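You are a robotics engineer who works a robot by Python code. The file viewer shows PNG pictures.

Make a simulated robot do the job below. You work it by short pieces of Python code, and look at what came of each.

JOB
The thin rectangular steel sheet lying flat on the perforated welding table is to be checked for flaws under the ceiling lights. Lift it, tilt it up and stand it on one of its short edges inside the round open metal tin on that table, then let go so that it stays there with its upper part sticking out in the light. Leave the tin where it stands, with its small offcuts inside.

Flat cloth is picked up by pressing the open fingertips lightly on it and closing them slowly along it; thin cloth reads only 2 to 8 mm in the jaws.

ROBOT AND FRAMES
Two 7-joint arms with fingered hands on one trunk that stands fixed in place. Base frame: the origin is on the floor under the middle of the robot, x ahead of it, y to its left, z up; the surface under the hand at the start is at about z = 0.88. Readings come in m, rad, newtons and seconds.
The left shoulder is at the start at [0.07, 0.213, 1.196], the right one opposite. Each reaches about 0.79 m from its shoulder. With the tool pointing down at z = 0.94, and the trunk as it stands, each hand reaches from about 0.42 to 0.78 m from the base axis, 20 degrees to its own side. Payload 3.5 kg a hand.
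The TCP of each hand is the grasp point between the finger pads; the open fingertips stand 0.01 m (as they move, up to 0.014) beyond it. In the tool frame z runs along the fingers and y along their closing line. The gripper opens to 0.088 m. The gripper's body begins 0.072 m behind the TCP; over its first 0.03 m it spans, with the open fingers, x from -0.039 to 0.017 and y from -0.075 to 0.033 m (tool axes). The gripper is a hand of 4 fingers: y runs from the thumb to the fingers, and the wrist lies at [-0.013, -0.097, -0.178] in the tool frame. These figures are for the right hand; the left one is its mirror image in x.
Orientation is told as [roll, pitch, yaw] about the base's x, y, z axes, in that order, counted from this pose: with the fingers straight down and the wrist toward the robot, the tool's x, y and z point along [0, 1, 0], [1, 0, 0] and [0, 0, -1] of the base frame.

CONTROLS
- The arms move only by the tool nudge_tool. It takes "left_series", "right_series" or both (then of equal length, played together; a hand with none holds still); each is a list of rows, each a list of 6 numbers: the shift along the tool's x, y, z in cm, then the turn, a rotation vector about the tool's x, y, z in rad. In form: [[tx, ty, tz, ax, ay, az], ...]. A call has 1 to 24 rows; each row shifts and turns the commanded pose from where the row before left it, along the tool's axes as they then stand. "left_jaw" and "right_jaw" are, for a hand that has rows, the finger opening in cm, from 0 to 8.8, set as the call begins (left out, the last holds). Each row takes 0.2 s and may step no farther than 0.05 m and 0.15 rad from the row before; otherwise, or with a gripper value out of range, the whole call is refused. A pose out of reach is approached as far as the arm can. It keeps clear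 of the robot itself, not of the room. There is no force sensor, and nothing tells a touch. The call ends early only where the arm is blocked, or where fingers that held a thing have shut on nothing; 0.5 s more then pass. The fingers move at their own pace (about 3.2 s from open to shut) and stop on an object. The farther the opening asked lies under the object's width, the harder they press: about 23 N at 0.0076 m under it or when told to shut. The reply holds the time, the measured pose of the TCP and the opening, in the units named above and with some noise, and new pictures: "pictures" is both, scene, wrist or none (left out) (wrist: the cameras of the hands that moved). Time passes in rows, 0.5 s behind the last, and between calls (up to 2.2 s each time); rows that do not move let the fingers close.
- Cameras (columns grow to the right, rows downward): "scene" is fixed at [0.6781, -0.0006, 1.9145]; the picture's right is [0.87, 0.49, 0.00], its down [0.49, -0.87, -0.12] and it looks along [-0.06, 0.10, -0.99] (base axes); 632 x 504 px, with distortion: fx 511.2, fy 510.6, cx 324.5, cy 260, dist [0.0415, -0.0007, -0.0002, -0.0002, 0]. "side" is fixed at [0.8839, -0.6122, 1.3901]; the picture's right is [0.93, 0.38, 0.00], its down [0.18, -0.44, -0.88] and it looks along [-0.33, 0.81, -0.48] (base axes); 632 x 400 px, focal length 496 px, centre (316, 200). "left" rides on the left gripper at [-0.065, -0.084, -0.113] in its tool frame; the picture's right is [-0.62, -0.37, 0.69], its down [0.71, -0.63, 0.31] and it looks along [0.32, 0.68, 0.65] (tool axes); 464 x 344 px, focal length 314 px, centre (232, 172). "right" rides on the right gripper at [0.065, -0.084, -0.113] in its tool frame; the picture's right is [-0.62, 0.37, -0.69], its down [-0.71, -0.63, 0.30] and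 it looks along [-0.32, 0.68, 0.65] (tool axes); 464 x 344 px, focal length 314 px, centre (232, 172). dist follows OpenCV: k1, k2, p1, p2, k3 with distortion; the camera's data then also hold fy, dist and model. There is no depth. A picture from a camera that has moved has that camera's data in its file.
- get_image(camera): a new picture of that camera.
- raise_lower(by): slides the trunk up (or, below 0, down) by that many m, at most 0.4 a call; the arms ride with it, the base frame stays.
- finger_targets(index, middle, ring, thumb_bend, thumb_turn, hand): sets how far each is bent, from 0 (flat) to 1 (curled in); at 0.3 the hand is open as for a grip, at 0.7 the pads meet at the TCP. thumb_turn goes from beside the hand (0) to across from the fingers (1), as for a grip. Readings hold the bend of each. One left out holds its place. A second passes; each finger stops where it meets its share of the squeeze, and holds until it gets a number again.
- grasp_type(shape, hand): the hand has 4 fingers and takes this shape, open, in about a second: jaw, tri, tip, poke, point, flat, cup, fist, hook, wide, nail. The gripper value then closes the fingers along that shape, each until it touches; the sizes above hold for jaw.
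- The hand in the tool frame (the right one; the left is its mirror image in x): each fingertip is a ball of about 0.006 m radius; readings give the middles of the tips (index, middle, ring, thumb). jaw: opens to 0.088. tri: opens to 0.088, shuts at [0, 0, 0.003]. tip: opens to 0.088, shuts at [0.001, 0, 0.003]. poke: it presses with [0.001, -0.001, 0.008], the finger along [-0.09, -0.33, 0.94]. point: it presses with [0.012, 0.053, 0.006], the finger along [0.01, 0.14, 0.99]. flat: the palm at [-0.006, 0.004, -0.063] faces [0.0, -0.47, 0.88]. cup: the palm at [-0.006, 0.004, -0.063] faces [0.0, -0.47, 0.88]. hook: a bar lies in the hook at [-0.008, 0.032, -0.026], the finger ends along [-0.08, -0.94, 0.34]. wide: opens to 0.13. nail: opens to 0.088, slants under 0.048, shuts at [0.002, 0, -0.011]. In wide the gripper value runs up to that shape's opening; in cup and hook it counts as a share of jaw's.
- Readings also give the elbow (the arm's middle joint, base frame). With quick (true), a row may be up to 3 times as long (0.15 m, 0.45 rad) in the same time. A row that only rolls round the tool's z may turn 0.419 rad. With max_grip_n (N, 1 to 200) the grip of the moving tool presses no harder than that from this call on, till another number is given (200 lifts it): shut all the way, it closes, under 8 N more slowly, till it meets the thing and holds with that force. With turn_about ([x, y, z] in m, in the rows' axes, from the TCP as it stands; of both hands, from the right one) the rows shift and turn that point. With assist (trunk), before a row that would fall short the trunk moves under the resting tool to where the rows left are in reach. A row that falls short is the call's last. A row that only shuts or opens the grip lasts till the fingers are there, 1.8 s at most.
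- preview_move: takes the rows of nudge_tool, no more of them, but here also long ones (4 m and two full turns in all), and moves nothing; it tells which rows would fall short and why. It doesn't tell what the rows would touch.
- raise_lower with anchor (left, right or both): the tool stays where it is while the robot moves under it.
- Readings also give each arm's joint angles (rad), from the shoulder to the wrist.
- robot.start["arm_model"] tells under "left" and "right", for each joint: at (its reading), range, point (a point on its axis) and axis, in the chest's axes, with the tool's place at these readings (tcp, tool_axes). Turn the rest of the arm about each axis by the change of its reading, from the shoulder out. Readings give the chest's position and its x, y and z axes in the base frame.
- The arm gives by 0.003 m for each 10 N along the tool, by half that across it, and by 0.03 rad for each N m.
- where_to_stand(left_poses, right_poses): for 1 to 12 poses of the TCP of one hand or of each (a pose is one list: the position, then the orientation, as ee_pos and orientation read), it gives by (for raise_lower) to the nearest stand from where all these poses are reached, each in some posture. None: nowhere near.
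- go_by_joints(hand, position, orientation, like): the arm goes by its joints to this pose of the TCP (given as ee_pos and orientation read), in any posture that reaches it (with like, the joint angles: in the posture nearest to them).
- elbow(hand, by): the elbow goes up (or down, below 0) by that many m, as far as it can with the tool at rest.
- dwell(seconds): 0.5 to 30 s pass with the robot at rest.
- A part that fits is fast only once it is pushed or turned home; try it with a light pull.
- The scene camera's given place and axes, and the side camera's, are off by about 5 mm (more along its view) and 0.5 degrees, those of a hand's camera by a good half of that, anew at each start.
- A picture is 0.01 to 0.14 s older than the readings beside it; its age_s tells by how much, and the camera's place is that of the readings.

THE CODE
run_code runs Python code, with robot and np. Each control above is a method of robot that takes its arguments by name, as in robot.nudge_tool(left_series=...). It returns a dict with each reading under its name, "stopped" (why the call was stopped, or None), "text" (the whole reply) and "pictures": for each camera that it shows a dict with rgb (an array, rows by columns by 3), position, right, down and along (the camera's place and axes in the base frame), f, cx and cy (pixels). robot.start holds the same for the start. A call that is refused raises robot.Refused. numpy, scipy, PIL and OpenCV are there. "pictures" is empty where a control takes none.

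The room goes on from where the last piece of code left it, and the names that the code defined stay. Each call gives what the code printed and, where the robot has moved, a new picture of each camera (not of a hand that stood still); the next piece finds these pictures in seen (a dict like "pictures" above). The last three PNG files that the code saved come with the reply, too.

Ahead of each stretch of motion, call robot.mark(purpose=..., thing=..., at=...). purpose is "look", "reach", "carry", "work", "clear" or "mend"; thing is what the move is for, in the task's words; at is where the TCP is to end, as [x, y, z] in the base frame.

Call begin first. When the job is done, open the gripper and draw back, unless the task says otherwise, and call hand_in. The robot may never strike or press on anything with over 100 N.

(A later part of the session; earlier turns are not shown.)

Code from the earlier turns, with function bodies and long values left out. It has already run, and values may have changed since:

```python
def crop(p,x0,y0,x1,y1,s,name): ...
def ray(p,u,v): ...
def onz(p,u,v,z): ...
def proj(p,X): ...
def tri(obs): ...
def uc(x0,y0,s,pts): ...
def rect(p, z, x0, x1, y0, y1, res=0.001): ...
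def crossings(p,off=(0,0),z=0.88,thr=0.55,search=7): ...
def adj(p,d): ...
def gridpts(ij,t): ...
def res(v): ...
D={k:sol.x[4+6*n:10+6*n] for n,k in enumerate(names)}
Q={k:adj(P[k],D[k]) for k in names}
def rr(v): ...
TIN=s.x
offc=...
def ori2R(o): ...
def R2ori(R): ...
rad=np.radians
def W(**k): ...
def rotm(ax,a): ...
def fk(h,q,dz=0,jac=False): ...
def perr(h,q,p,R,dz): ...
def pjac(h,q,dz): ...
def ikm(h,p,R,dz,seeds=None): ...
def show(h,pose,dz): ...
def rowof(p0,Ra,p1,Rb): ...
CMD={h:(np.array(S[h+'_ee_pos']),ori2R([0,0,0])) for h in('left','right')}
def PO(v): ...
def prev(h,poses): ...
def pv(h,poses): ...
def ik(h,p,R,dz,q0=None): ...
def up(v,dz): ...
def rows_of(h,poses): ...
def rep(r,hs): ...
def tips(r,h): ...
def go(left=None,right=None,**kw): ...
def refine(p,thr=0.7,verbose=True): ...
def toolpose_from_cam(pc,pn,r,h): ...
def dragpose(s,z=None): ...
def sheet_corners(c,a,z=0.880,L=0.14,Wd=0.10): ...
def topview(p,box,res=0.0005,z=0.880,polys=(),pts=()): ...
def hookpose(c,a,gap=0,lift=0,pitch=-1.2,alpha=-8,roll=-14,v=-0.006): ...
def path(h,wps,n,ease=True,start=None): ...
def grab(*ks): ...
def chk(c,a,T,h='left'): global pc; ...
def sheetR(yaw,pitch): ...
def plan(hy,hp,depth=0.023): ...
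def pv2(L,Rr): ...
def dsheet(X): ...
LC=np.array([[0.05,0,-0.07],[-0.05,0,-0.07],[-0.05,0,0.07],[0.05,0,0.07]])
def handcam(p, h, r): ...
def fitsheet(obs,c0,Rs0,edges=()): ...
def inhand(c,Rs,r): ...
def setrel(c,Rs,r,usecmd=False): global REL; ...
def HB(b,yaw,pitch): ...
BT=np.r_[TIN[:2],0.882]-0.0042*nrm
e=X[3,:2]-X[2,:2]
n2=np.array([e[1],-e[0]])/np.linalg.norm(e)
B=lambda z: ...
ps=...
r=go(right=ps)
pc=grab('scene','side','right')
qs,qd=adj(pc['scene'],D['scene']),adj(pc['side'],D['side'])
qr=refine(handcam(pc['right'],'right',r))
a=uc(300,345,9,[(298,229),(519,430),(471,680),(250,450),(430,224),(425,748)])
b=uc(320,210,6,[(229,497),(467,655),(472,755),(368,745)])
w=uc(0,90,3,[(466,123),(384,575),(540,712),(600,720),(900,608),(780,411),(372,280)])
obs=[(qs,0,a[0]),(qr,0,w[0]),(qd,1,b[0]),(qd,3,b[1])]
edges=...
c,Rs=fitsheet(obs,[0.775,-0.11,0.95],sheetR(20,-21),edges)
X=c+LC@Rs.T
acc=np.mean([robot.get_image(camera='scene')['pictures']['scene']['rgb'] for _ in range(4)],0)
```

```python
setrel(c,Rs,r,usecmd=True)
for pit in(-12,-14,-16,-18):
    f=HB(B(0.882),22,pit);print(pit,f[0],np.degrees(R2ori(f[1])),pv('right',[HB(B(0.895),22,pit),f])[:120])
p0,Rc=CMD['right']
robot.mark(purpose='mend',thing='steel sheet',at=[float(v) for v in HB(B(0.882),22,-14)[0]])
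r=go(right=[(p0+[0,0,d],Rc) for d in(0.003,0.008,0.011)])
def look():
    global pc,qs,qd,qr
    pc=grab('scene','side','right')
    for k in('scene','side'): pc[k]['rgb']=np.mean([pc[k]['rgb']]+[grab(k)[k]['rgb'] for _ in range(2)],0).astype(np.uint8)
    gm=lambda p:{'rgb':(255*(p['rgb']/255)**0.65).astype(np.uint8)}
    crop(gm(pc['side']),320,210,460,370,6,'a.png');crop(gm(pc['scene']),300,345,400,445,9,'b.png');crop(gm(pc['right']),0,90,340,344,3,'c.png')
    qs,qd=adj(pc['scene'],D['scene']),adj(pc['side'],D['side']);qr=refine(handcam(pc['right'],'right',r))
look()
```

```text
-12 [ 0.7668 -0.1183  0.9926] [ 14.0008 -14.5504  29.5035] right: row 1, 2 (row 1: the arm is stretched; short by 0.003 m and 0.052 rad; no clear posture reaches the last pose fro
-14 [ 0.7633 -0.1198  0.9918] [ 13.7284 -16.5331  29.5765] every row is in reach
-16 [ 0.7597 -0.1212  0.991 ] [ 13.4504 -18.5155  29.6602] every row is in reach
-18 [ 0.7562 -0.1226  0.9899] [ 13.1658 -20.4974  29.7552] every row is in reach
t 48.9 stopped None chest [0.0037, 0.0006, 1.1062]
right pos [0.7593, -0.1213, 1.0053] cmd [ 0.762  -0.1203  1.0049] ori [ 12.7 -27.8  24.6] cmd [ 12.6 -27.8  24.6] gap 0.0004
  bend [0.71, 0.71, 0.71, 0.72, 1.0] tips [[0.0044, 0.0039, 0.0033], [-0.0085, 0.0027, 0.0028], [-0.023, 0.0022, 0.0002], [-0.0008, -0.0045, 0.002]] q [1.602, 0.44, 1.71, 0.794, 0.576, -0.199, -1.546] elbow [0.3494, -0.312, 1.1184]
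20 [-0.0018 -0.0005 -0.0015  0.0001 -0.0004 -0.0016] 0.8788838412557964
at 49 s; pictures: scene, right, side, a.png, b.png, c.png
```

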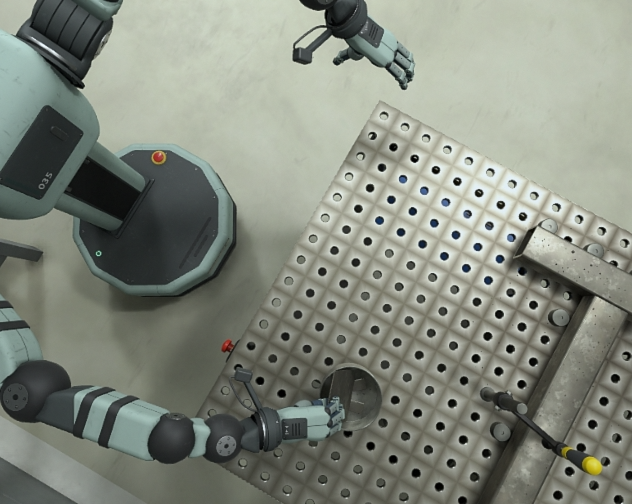

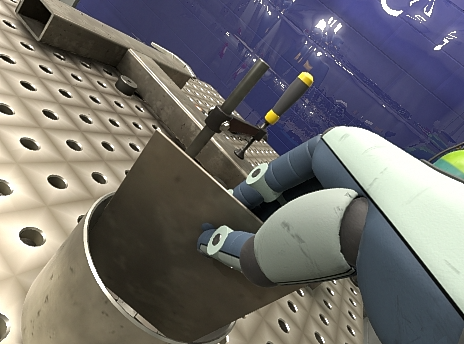

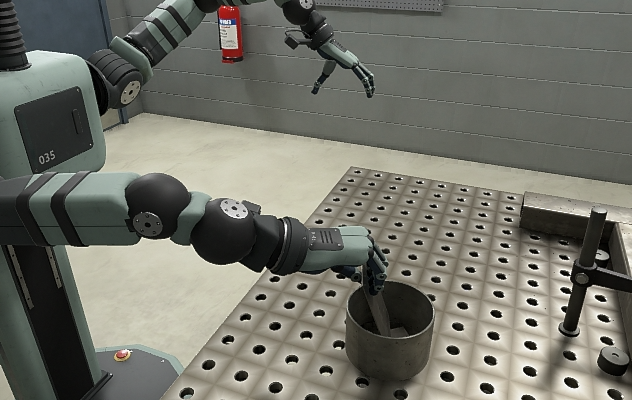

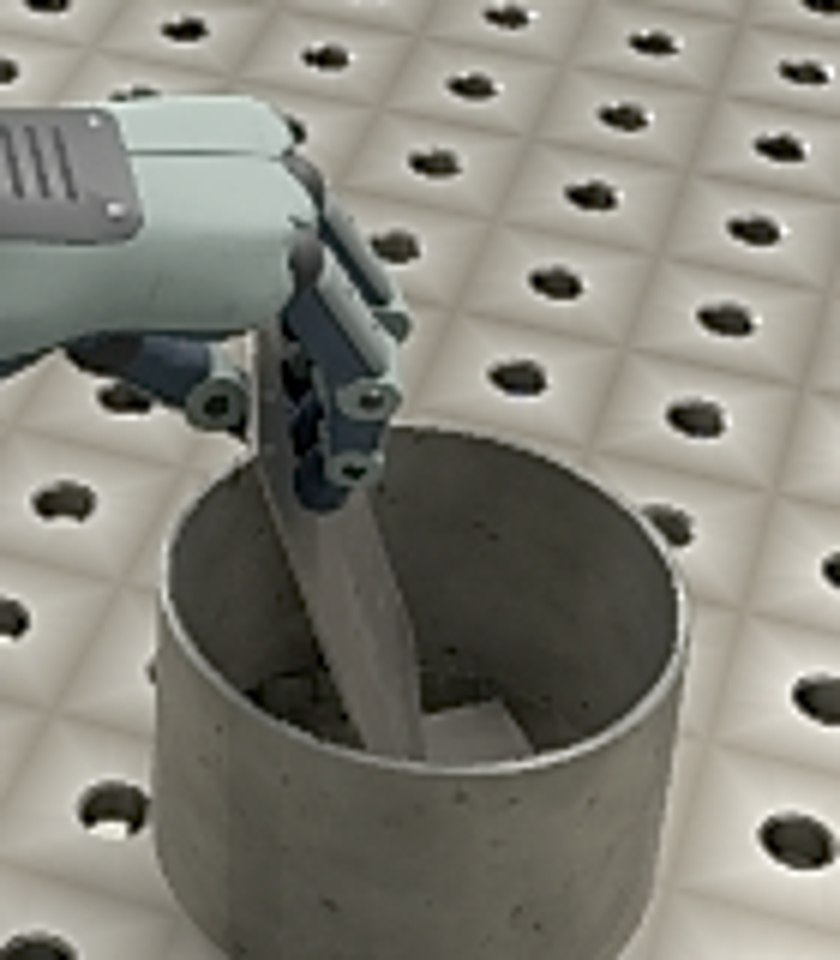

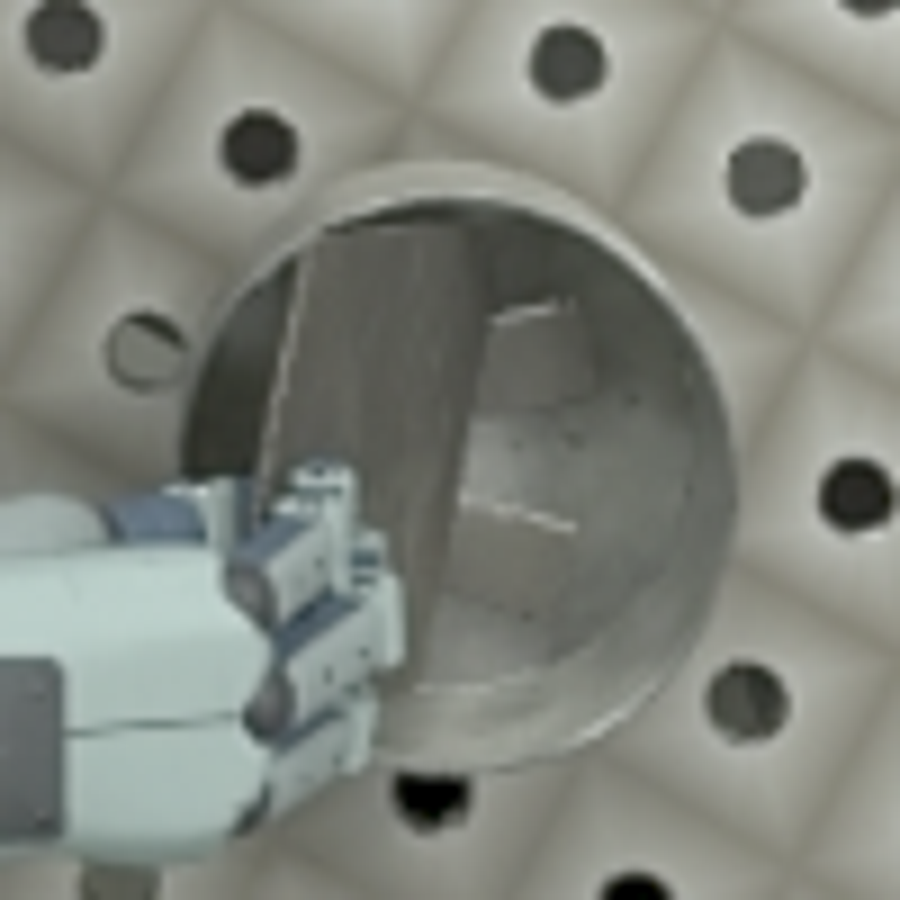

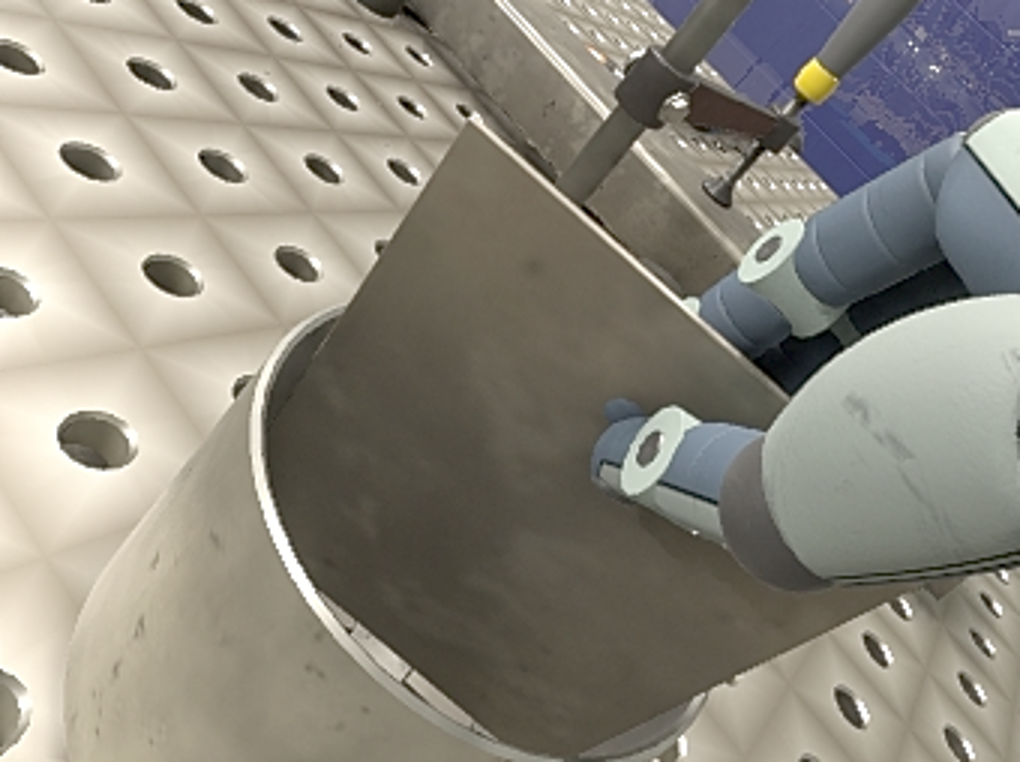

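```python
a=uc(300,345,9,[(310,236),(471,420),(429,620),(263,450),(400,226),(413,690)]);b=uc(320,210,6,[(256,462),(413,630),(425,755),(362,745)]);w=uc(0,90,3,[(470,118),(322,590),(490,735),(580,753),(900,590),(790,400),(345,305)])
obs=[(qs,0,a[0]),(qr,0,w[0]),(qd,1,b[0]),(qd,3,b[1])]
edges=[(qs,3,2,a[1]),(qs,3,2,a[2]),(qs,3,2,a[5]),(qs,0,1,a[3]),(qs,0,3,a[4]),(qr,3,2,w[1]),(qr,3,2,w[2]),(qr,1,2,w[3]),(qr,1,2,w[4]),(qr,0,1,w[5]),(qr,0,3,w[6]),(qd,2,3,b[2]),(qd,1,2,b[3])]
c,Rs=fitsheet(obs,[0.775,-0.11,0.95],sheetR(20,-21),edges);inhand(c,Rs,r)
offc['C']=[(462,492),(578,527),(552,618),(436,588)]
def gaprep(X):
    print('foot radii',np.linalg.norm(X[2:,:2]-TIN[:2],axis=1),X[2:].mean(0))
    for i,j in((0,3),(1,2)):
        t=(TIN[2]-X[j,2])/(X[i,2]-X[j,2]);print('radius at rim',np.linalg.norm((X[j]+t*(X[i]-X[j]))[:2]-TIN[:2]))
    e=X[3,:2]-X[2,:2];n2=np.array([e[1],-e[0]])/np.linalg.norm(e)
    for k in offc: print(k,[round(float((onz(Q['scene'],*uv,0.891)[:2]-X[2,:2])@n2*1000),1) for uv in uc(300,345,9,offc[k])])
gaprep(c+LC@Rs.T)
for yaw,o,pit in((24,-0.0035,-14),(26,-0.003,-14)):
    n_=np.array([np.cos(rad(yaw)),np.sin(rad(yaw))]);bt=np.r_[TIN[:2]+o*n_,0.882];R_=sheetR(yaw,pit)
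    gaprep(bt-0.07*R_[:,2]+LC@R_.T)
    setrel(c,Rs,r,usecmd=True);print(HB(bt,yaw,pit)[0],np.degrees(R2ori(HB(bt,yaw,pit)[1])),pv('right',[HB(bt+[0,0,0.014],yaw,pit),HB(bt,yaw,pit)]))
```

```text
res [ 0.1 -0.2  0.2 -0.8 -0.  -0.8 -0.1  0.9 -0.2  0.3  0.6  0.6  0.1 -0.7  0.4 -0.6  0.6 -0.6  0.4  0.4  0.1]
sheet [ 0.7715 -0.1143  0.9611] [  0.2241 -18.8505  18.1094]
[[ 0.7345 -0.0741  1.0275]
 [ 0.7657 -0.1691  1.0271]
 [ 0.8085 -0.1545  0.8946]
 [ 0.7773 -0.0595  0.895 ]]
tcp in sheet [-0.0026  0.0013 -0.0463] rel rot (deg, tool axes) [  8.2273 -14.9657   6.9315]
foot radii [0.0511 0.0493] [ 0.7929 -0.107   0.8948]
radius at rim 0.051229819619000985
radius at rim 0.05337347742760121
A [-44.8, -26.4, -12.9, -30.7]
B [-4.8, 17.9, 27.2, 3.7]
C [1.6, 27.6, 25.7, -0.0]
foot radii [0.0501 0.0501] [ 0.785  -0.1091  0.882 ]
radius at rim 0.05434832698022103
radius at rim 0.05434832698022099
A [-36.6, -16.4, -4.2, -23.9]
B [5.6, 29.4, 36.8, 12.2]
C [8.6, 34.2, 30.3, 4.9]
[ 0.7641 -0.1211  0.9945] [ 13.0077 -22.9083  30.2978] every row is in reach
foot radii [0.0501 0.0501] [ 0.7855 -0.109   0.882 ]
radius at rim 0.05415431152474878
radius at rim 0.05415431152474877
A [-37.0, -16.2, -4.6, -24.8]
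B [5.8, 29.9, 36.8, 11.9]
C [7.7, 33.1, 28.5, 3.2]
[ 0.765  -0.1218  0.9945] [ 13.0077 -22.9083  32.2978] every row is in reach
at 49 s; pictures: scene, side
```

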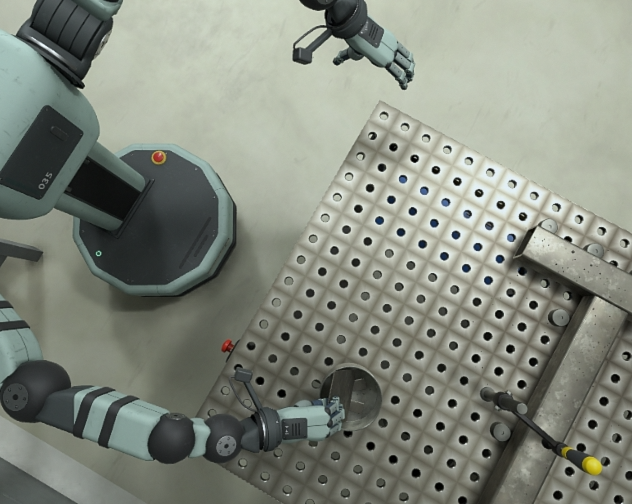

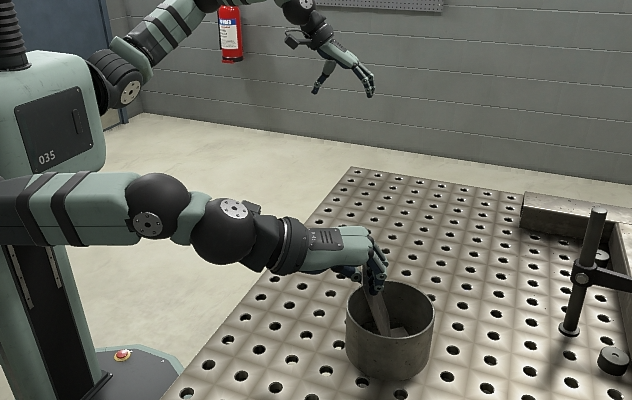

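```python
n_=np.array([np.cos(rad(23)),np.sin(rad(23))]);bt=np.r_[TIN[:2]-0.006*n_,0.8945]
r=go(right=path('right',[HB(bt,22,-11)],5))
look()
```

```text
t 51.2 stopped None chest [0.0039, 0.0005, 1.1054]
right pos [0.7646, -0.121, 1.009] cmd [ 0.7669 -0.1191  1.0081] ori [ 13.3 -20.1  28.2] cmd [ 13.4 -19.9  28.2] gap 0.0004
  bend [0.71, 0.71, 0.71, 0.72, 1.0] tips [[0.0044, 0.0039, 0.0033], [-0.0091, 0.0038, 0.0028], [-0.023, 0.0022, 0.0002], [-0.0008, -0.0045, 0.002]] q [1.723, 0.129, 1.168, 0.234, 0.452, -0.744, -1.255] elbow [0.3631, -0.2277, 1.1416]
27 [-0.0012 -0.0012  0.0011 -0.0005 -0.0007  0.0008] 0.7085716825008832
at 51 s; pictures: scene, right, side, a.png, b.png, c.png
```

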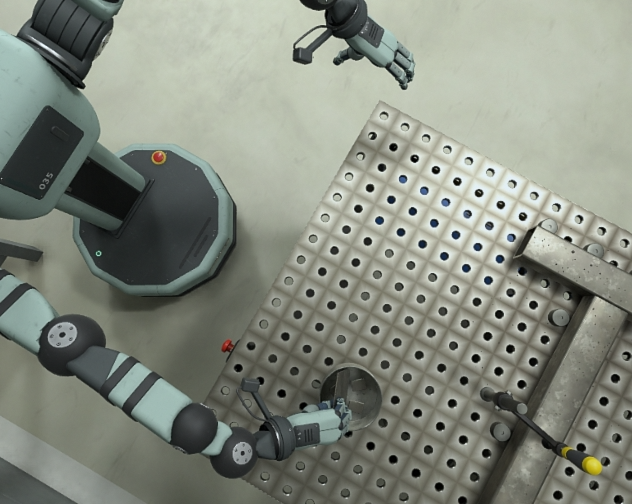

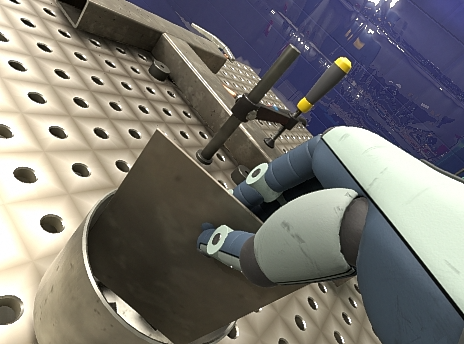

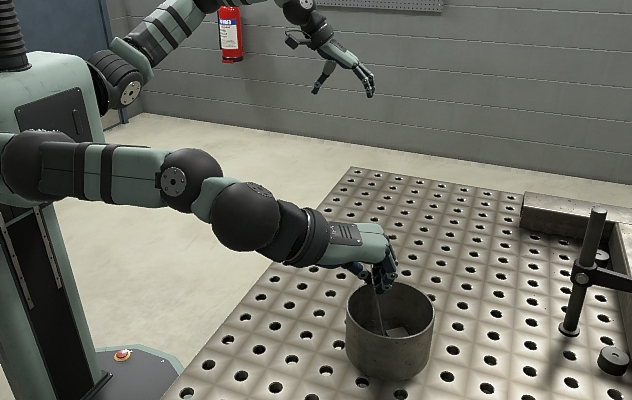

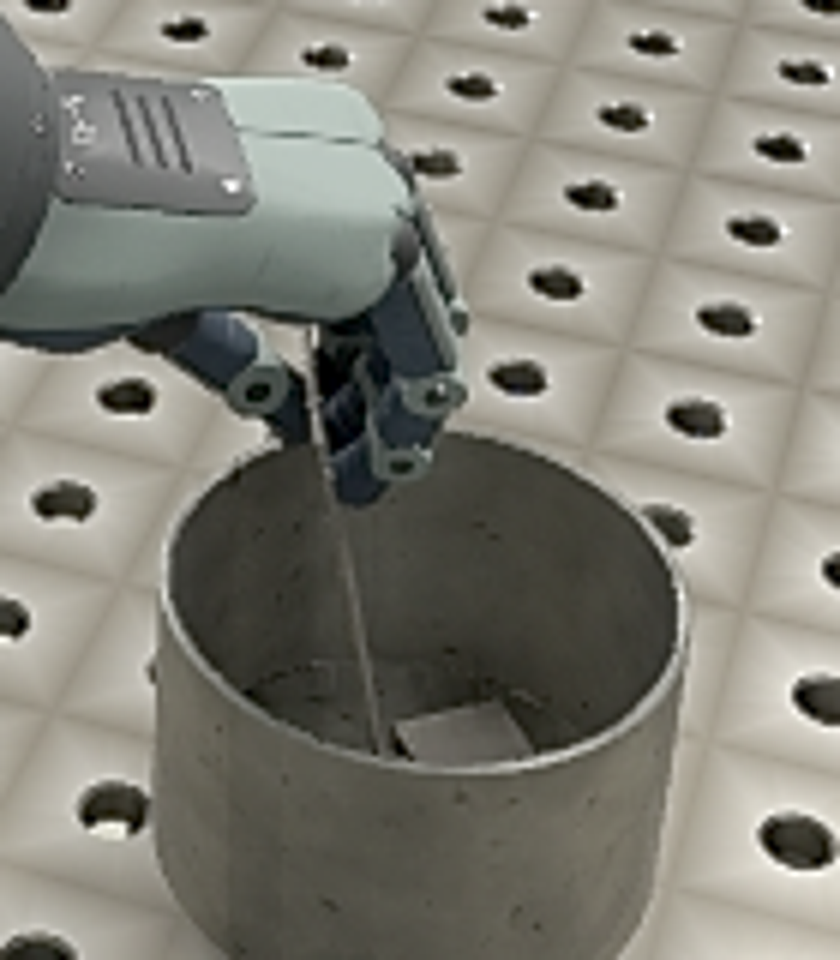

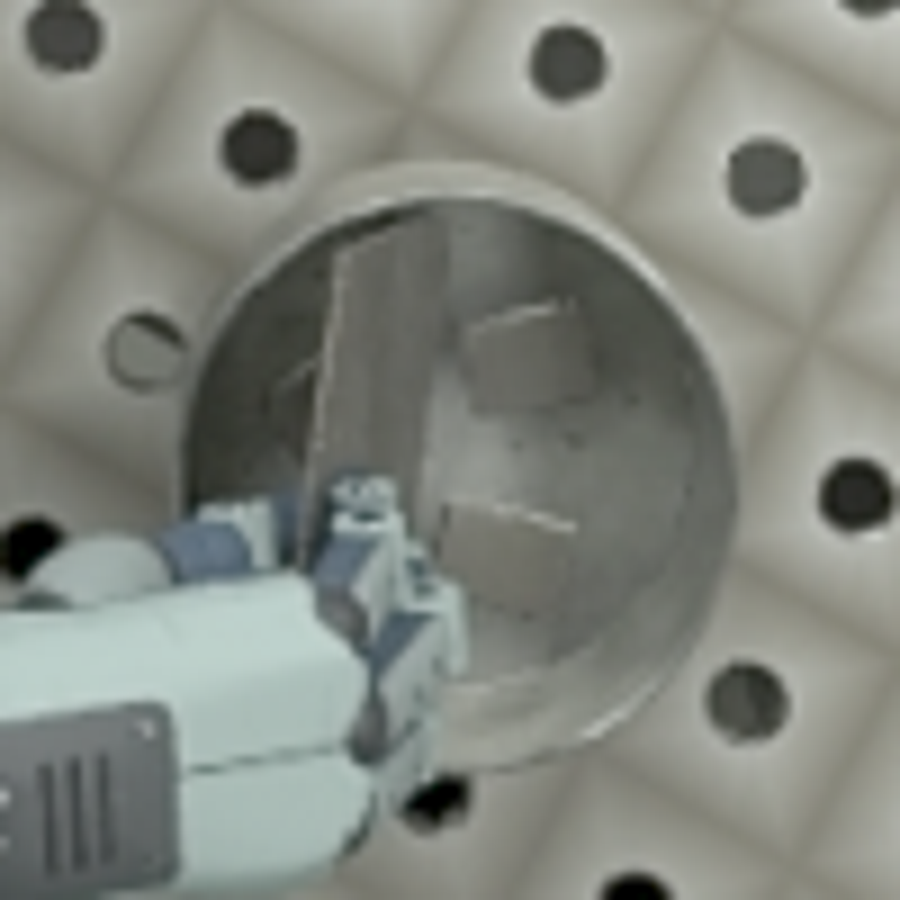

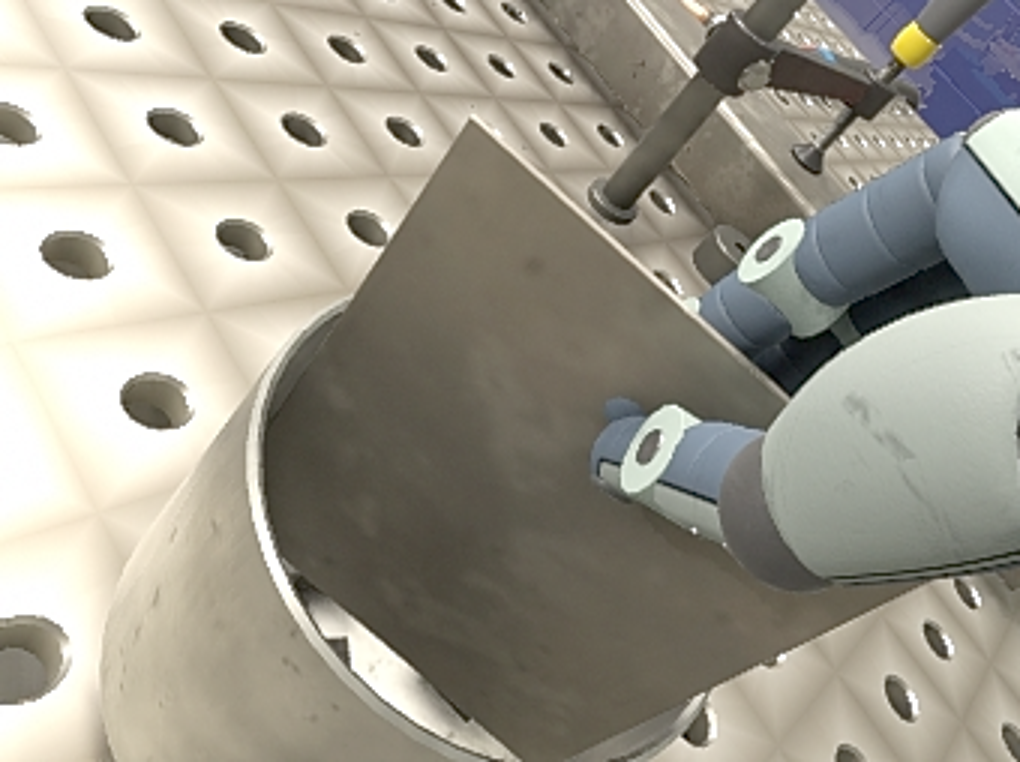

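```python
a=uc(300,345,9,[(337,253),(430,400),(417,500),(313,450),(390,226),(449,235)]);b=uc(320,210,6,[(377,750),(350,580),(311,340)]);w=uc(0,90,3,[(472,117),(330,598),(520,757),(570,758),(900,590),(790,400),(352,298)])
obs=[(qs,0,a[0]),(qr,0,w[0])]
edges=[(qs,3,2,a[1]),(qs,3,2,a[2]),(qs,3,2,a[5]),(qs,0,1,a[3]),(qs,0,3,a[4]),(qr,3,2,w[1]),(qr,3,2,w[2]),(qr,1,2,w[3]),(qr,1,2,w[4]),(qr,0,1,w[5]),(qr,0,3,w[6]),(qd,1,2,b[0]),(qd,1,2,b[1]),(qd,0,1,b[2])]
c,Rs=fitsheet(obs,[0.772,-0.114,0.963],sheetR(22,-11),edges);inhand(c,Rs,r)
offc['C']=[(448,500),(578,527),(552,618),(430,588)]
gaprep(c+LC@Rs.T)
```

```text
res [ 0.5 -0.2 -0.   0.  -0.5 -0.5 -0.4  0.3 -0.5 -0.1  0.3 -0.4 -0.3 -0.   0.5 -0.1 -0.5 -0.6]
sheet [ 0.7719 -0.1155  0.963 ] [ -0.378  -10.7775  22.1218]
[[ 0.7408 -0.0737  1.0314]
 [ 0.7783 -0.1664  1.0321]
 [ 0.8029 -0.1574  0.8945]
 [ 0.7654 -0.0647  0.8939]]
tcp in sheet [-0.0026 -0.     -0.0468] rel rot (deg, tool axes) [  8.5687 -15.2585   6.9361]
foot radii [0.0518 0.0487] [ 0.7842 -0.111   0.8942]
radius at rim 0.05145256662407333
radius at rim 0.05372648015202577
A [-35.1, -15.5, -2.9, -22.0]
B [6.3, 29.8, 37.9, 13.6]
C [7.8, 36.3, 33.0, 6.2]
at 51 s; pictures: none, as the robot has not moved
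```

```python
p0,Rc=CMD['right'];sh=np.r_[0.0008*n_+0.0012*np.array([-n_[1],n_[0]]),0]
robot.mark(purpose='carry',thing='steel sheet',at=[float(v) for v in p0+sh-[0,0,0.0122]])
r=go(right=[(p0+sh-[0,0,d],Rc) for d in(0.0015,0.005,0.0085,0.011,0.0122)])
look()
```

```text
t 52.6 stopped None chest [0.0048, 0.0006, 1.1056]
right pos [0.7662, -0.1205, 0.997] cmd [ 0.7671 -0.1177  0.9959] ori [ 13.2 -20.1  28.2] cmd [ 13.4 -19.9  28.2] gap 0.0004
  bend [0.71, 0.71, 0.71, 0.71, 1.0] tips [[0.0044, 0.0039, 0.0033], [-0.0112, 0.0018, 0.0024], [-0.023, 0.0022, 0.0002], [-0.0009, -0.005, 0.0018]] q [1.724, 0.194, 1.15, 0.372, 0.387, -0.675, -1.199] elbow [0.3647, -0.2429, 1.1391]
27 [-0.0015 -0.0017  0.0001  0.0001  0.0009  0.002 ] 1.0469636858319529
at 53 s; pictures: scene, right, side, a.png, b.png, c.png
```

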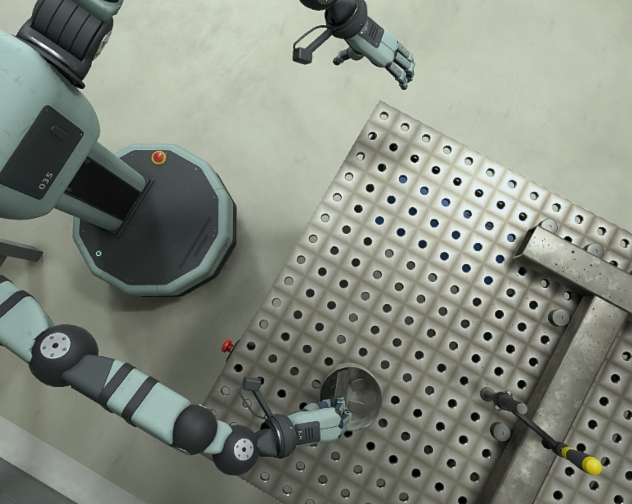

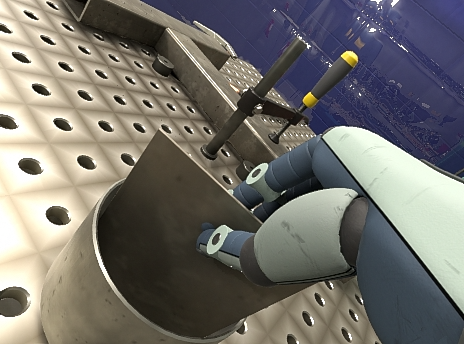

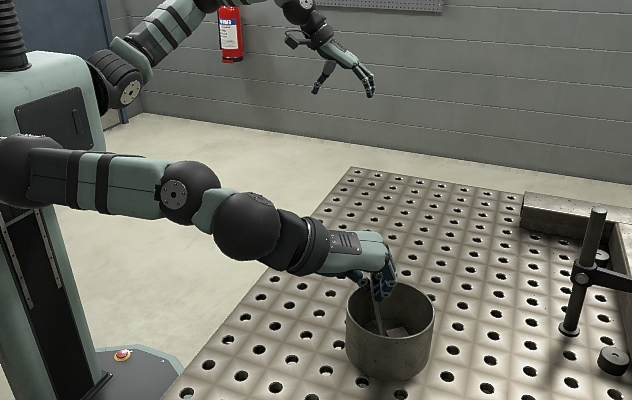

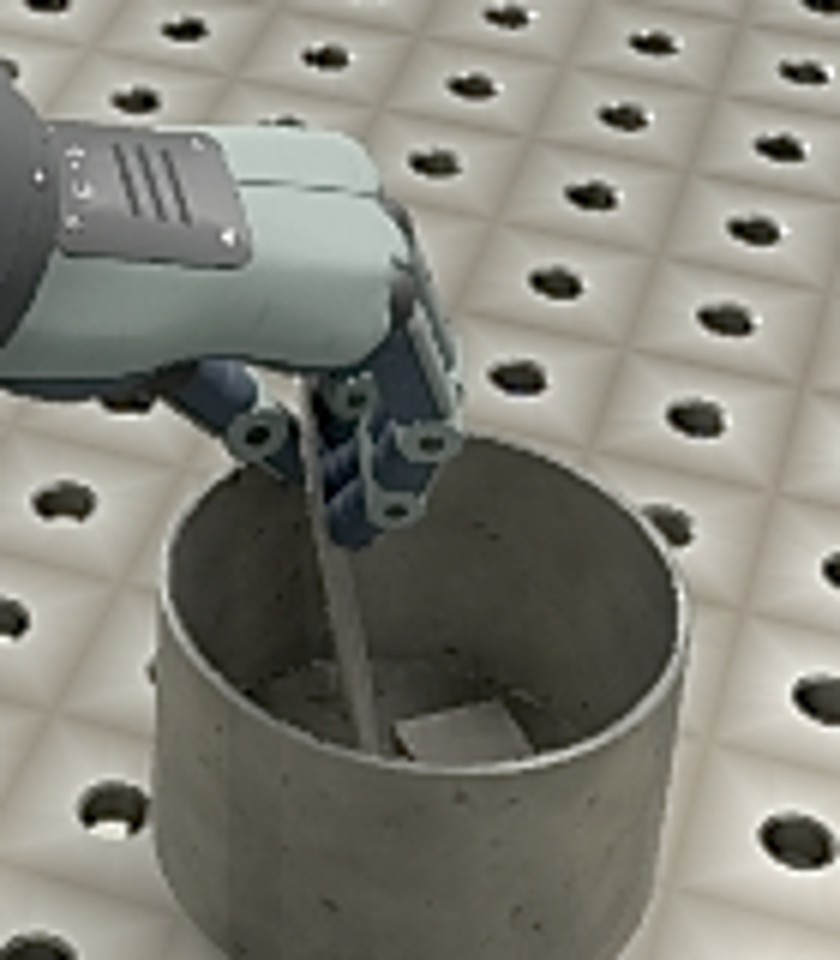

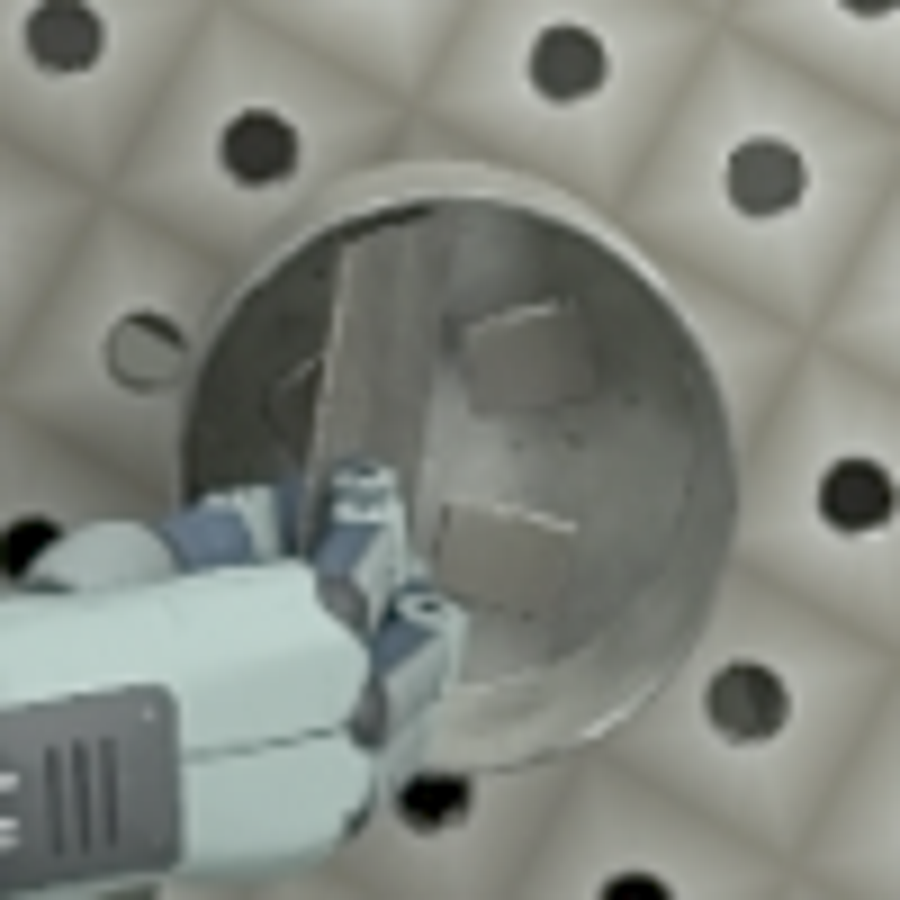

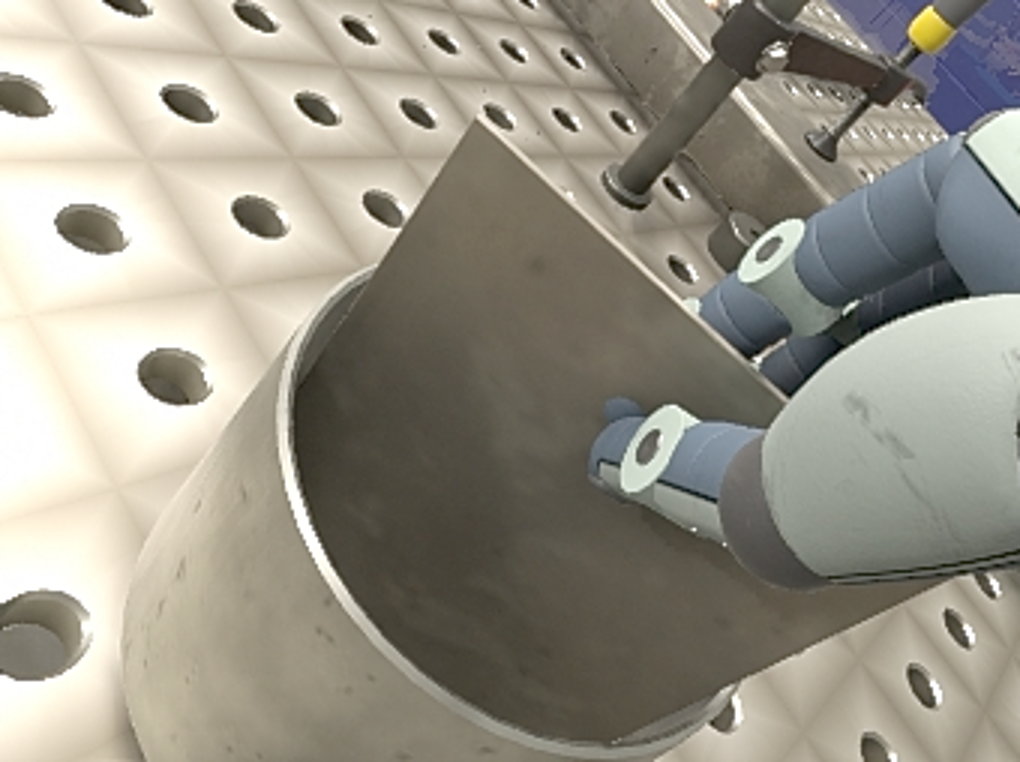

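```python
p0,Rc=CMD['right'];n3=np.r_[n_,0]
robot.mark(purpose='clear',thing='steel sheet',at=[0.60,-0.20,1.10])
r=go(right=[(p0-d*n3,Rc) for d in(0.0003,0.001,0.002,0.0035,0.005,0.0065,0.008,0.009)],right_jaw=4.5)
look()
```

```text
t 56.5 stopped None chest [0.0047, 0.0005, 1.1056]
right pos [0.7587, -0.1228, 0.997] cmd [ 0.7588 -0.1212  0.9959] ori [ 13.3 -20.1  28.2] cmd [ 13.4 -19.9  28.2] gap 0.0437
  bend [0.5, 0.5, 0.5, 0.52, 1.0] tips [[0.0046, 0.0276, 0.004], [-0.0086, 0.0279, 0.003], [-0.0233, 0.0271, -0.0002], [-0.0002, -0.0296, 0.002]] q [1.747, 0.279, 1.211, 0.536, 0.428, -0.581, -1.236] elbow [0.3587, -0.268, 1.1474]
28 [-0.0034 -0.0025  0.0011  0.0003  0.0006 -0.0001] 0.5084155065496582
at 57 s; pictures: scene, right, side, a.png, b.png, c.png
```

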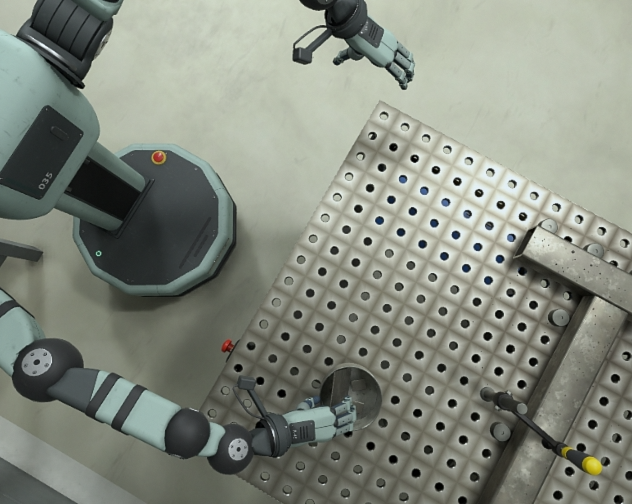

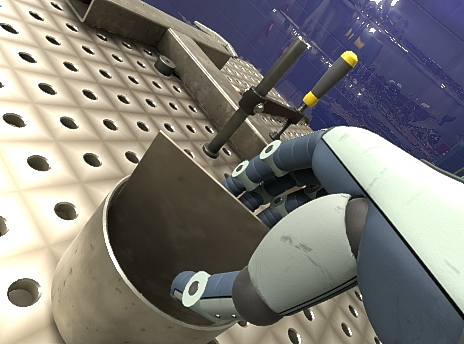

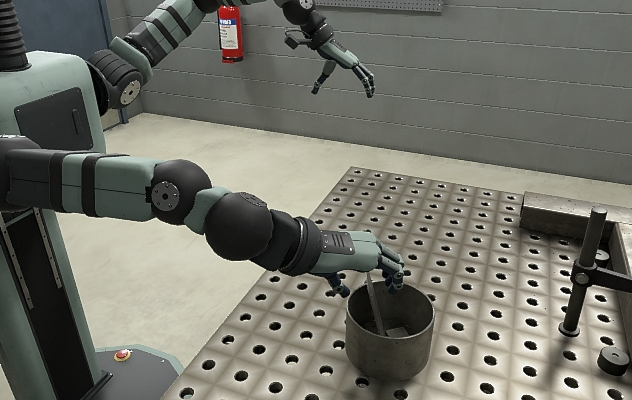

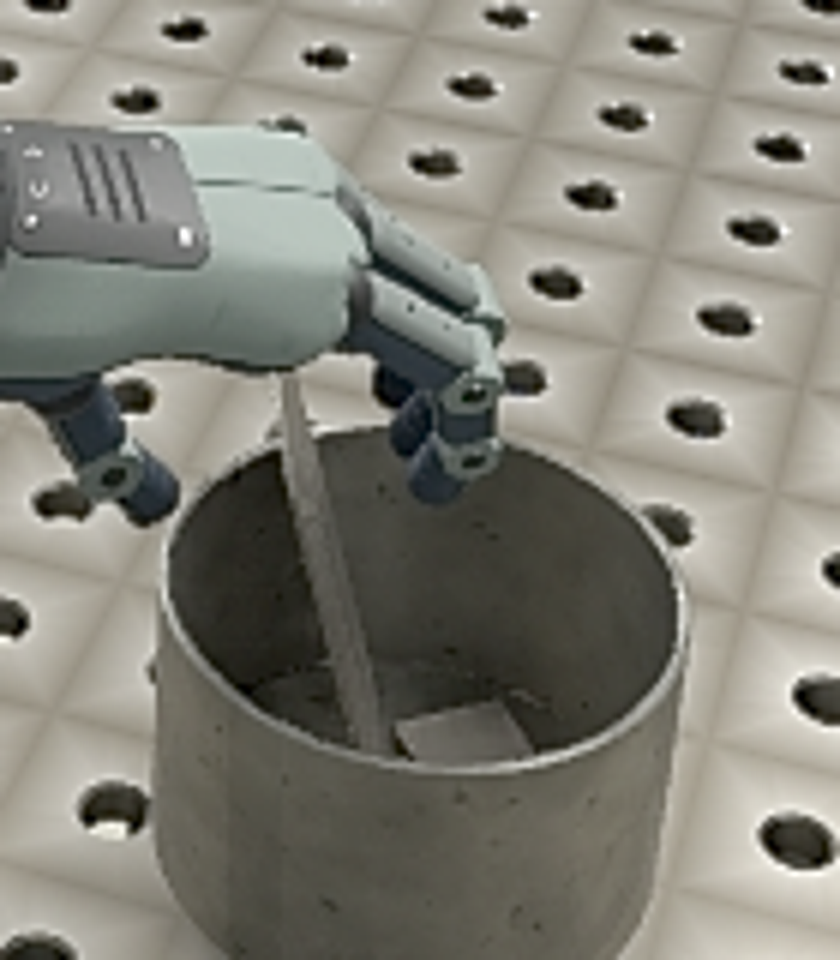

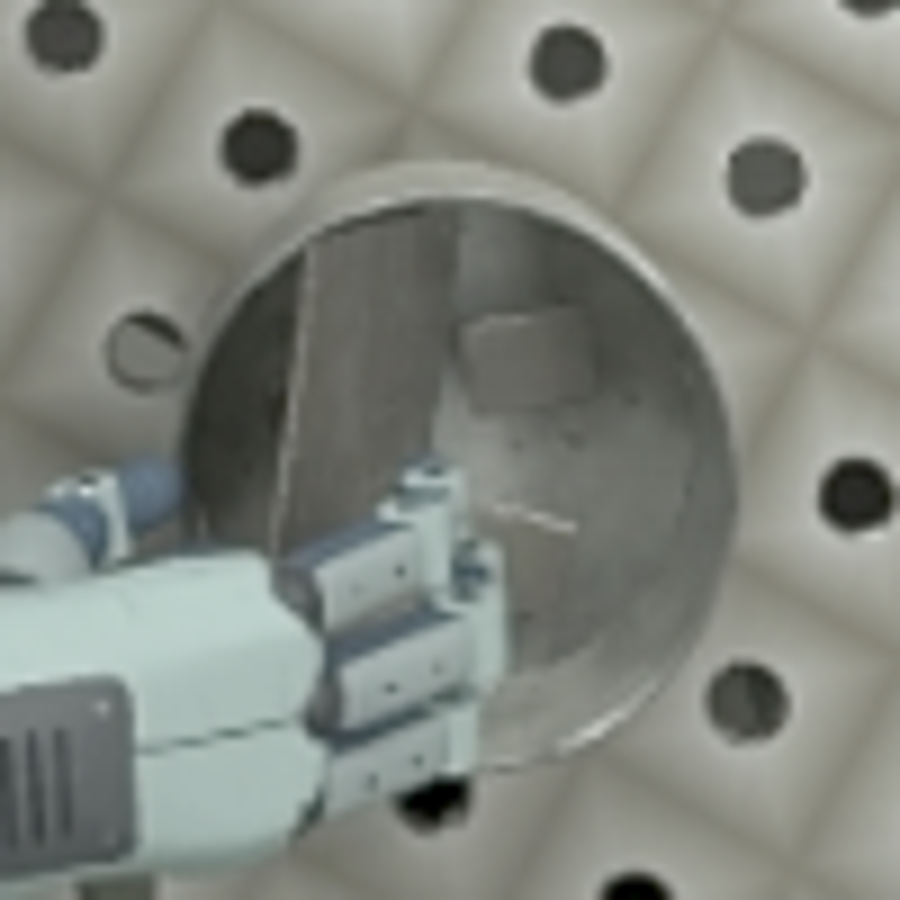

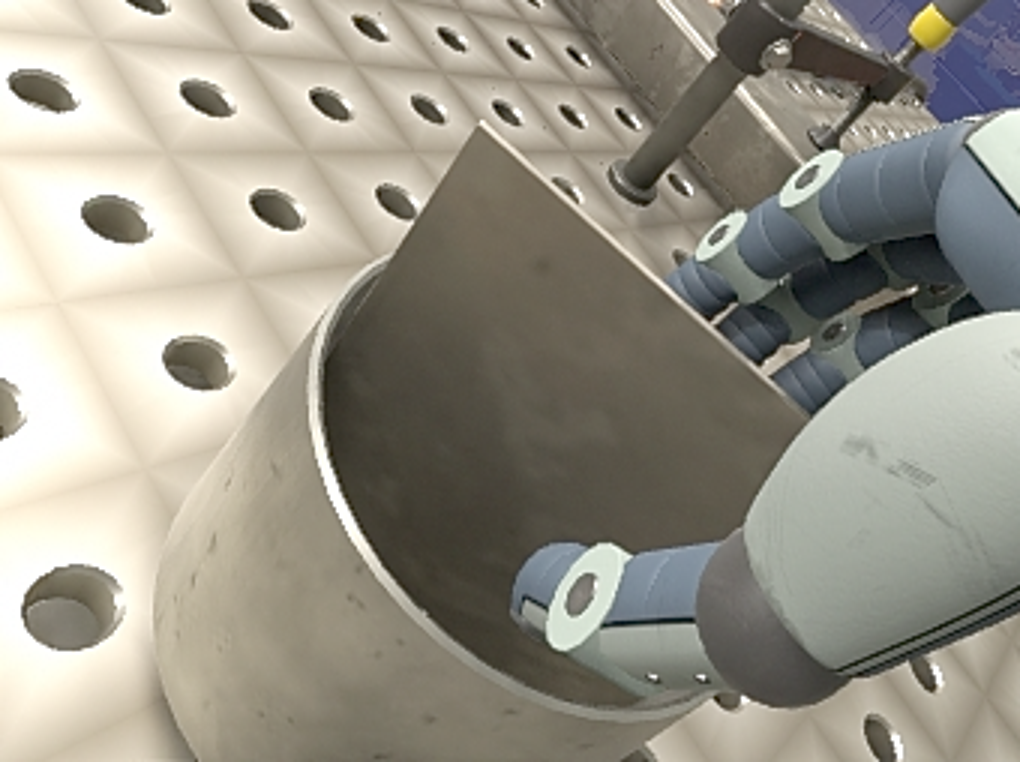

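```python
p0,Rc=CMD['right']
ps=path('right',[(p0+[0,0,0.035]-0.011*n3,Rc),(p0+[0,0,0.07]-0.028*n3,Rc),[0.57,-0.19,1.11,3,-15,15]],14)
robot.mark(purpose='clear',thing='steel sheet',at=[0.57,-0.19,1.11])
r=go(right=ps,right_jaw=8.8)
look()
crop(pc['right'],60,20,330,260,4,'c.png')
```

```text
t 60.5 stopped None chest [0.0027, 0.0011, 1.1058]
right pos [0.5681, -0.1913, 1.1103] cmd [ 0.57 -0.19  1.11] ori [  2.9 -15.   14.8] cmd [  3. -15.  15.] gap 0.0827
  bend [0.3, 0.3, 0.3, 0.34, 0.97] tips [[0.0055, 0.0489, 0.002], [-0.0091, 0.0503, 0.0033], [-0.0237, 0.0512, 0.0003], [-0.0001, -0.0496, 0.0012]] q [2.335, 0.864, 1.279, 1.792, 1.018, 0.01, -0.808] elbow [0.2278, -0.4186, 1.2442]
57 [-0.0021 -0.0014 -0.0004 -0.0003  0.0017  0.0005] 0.3104453589981921
at 61 s; pictures: scene, right, side, a.png, b.png, c.png
```

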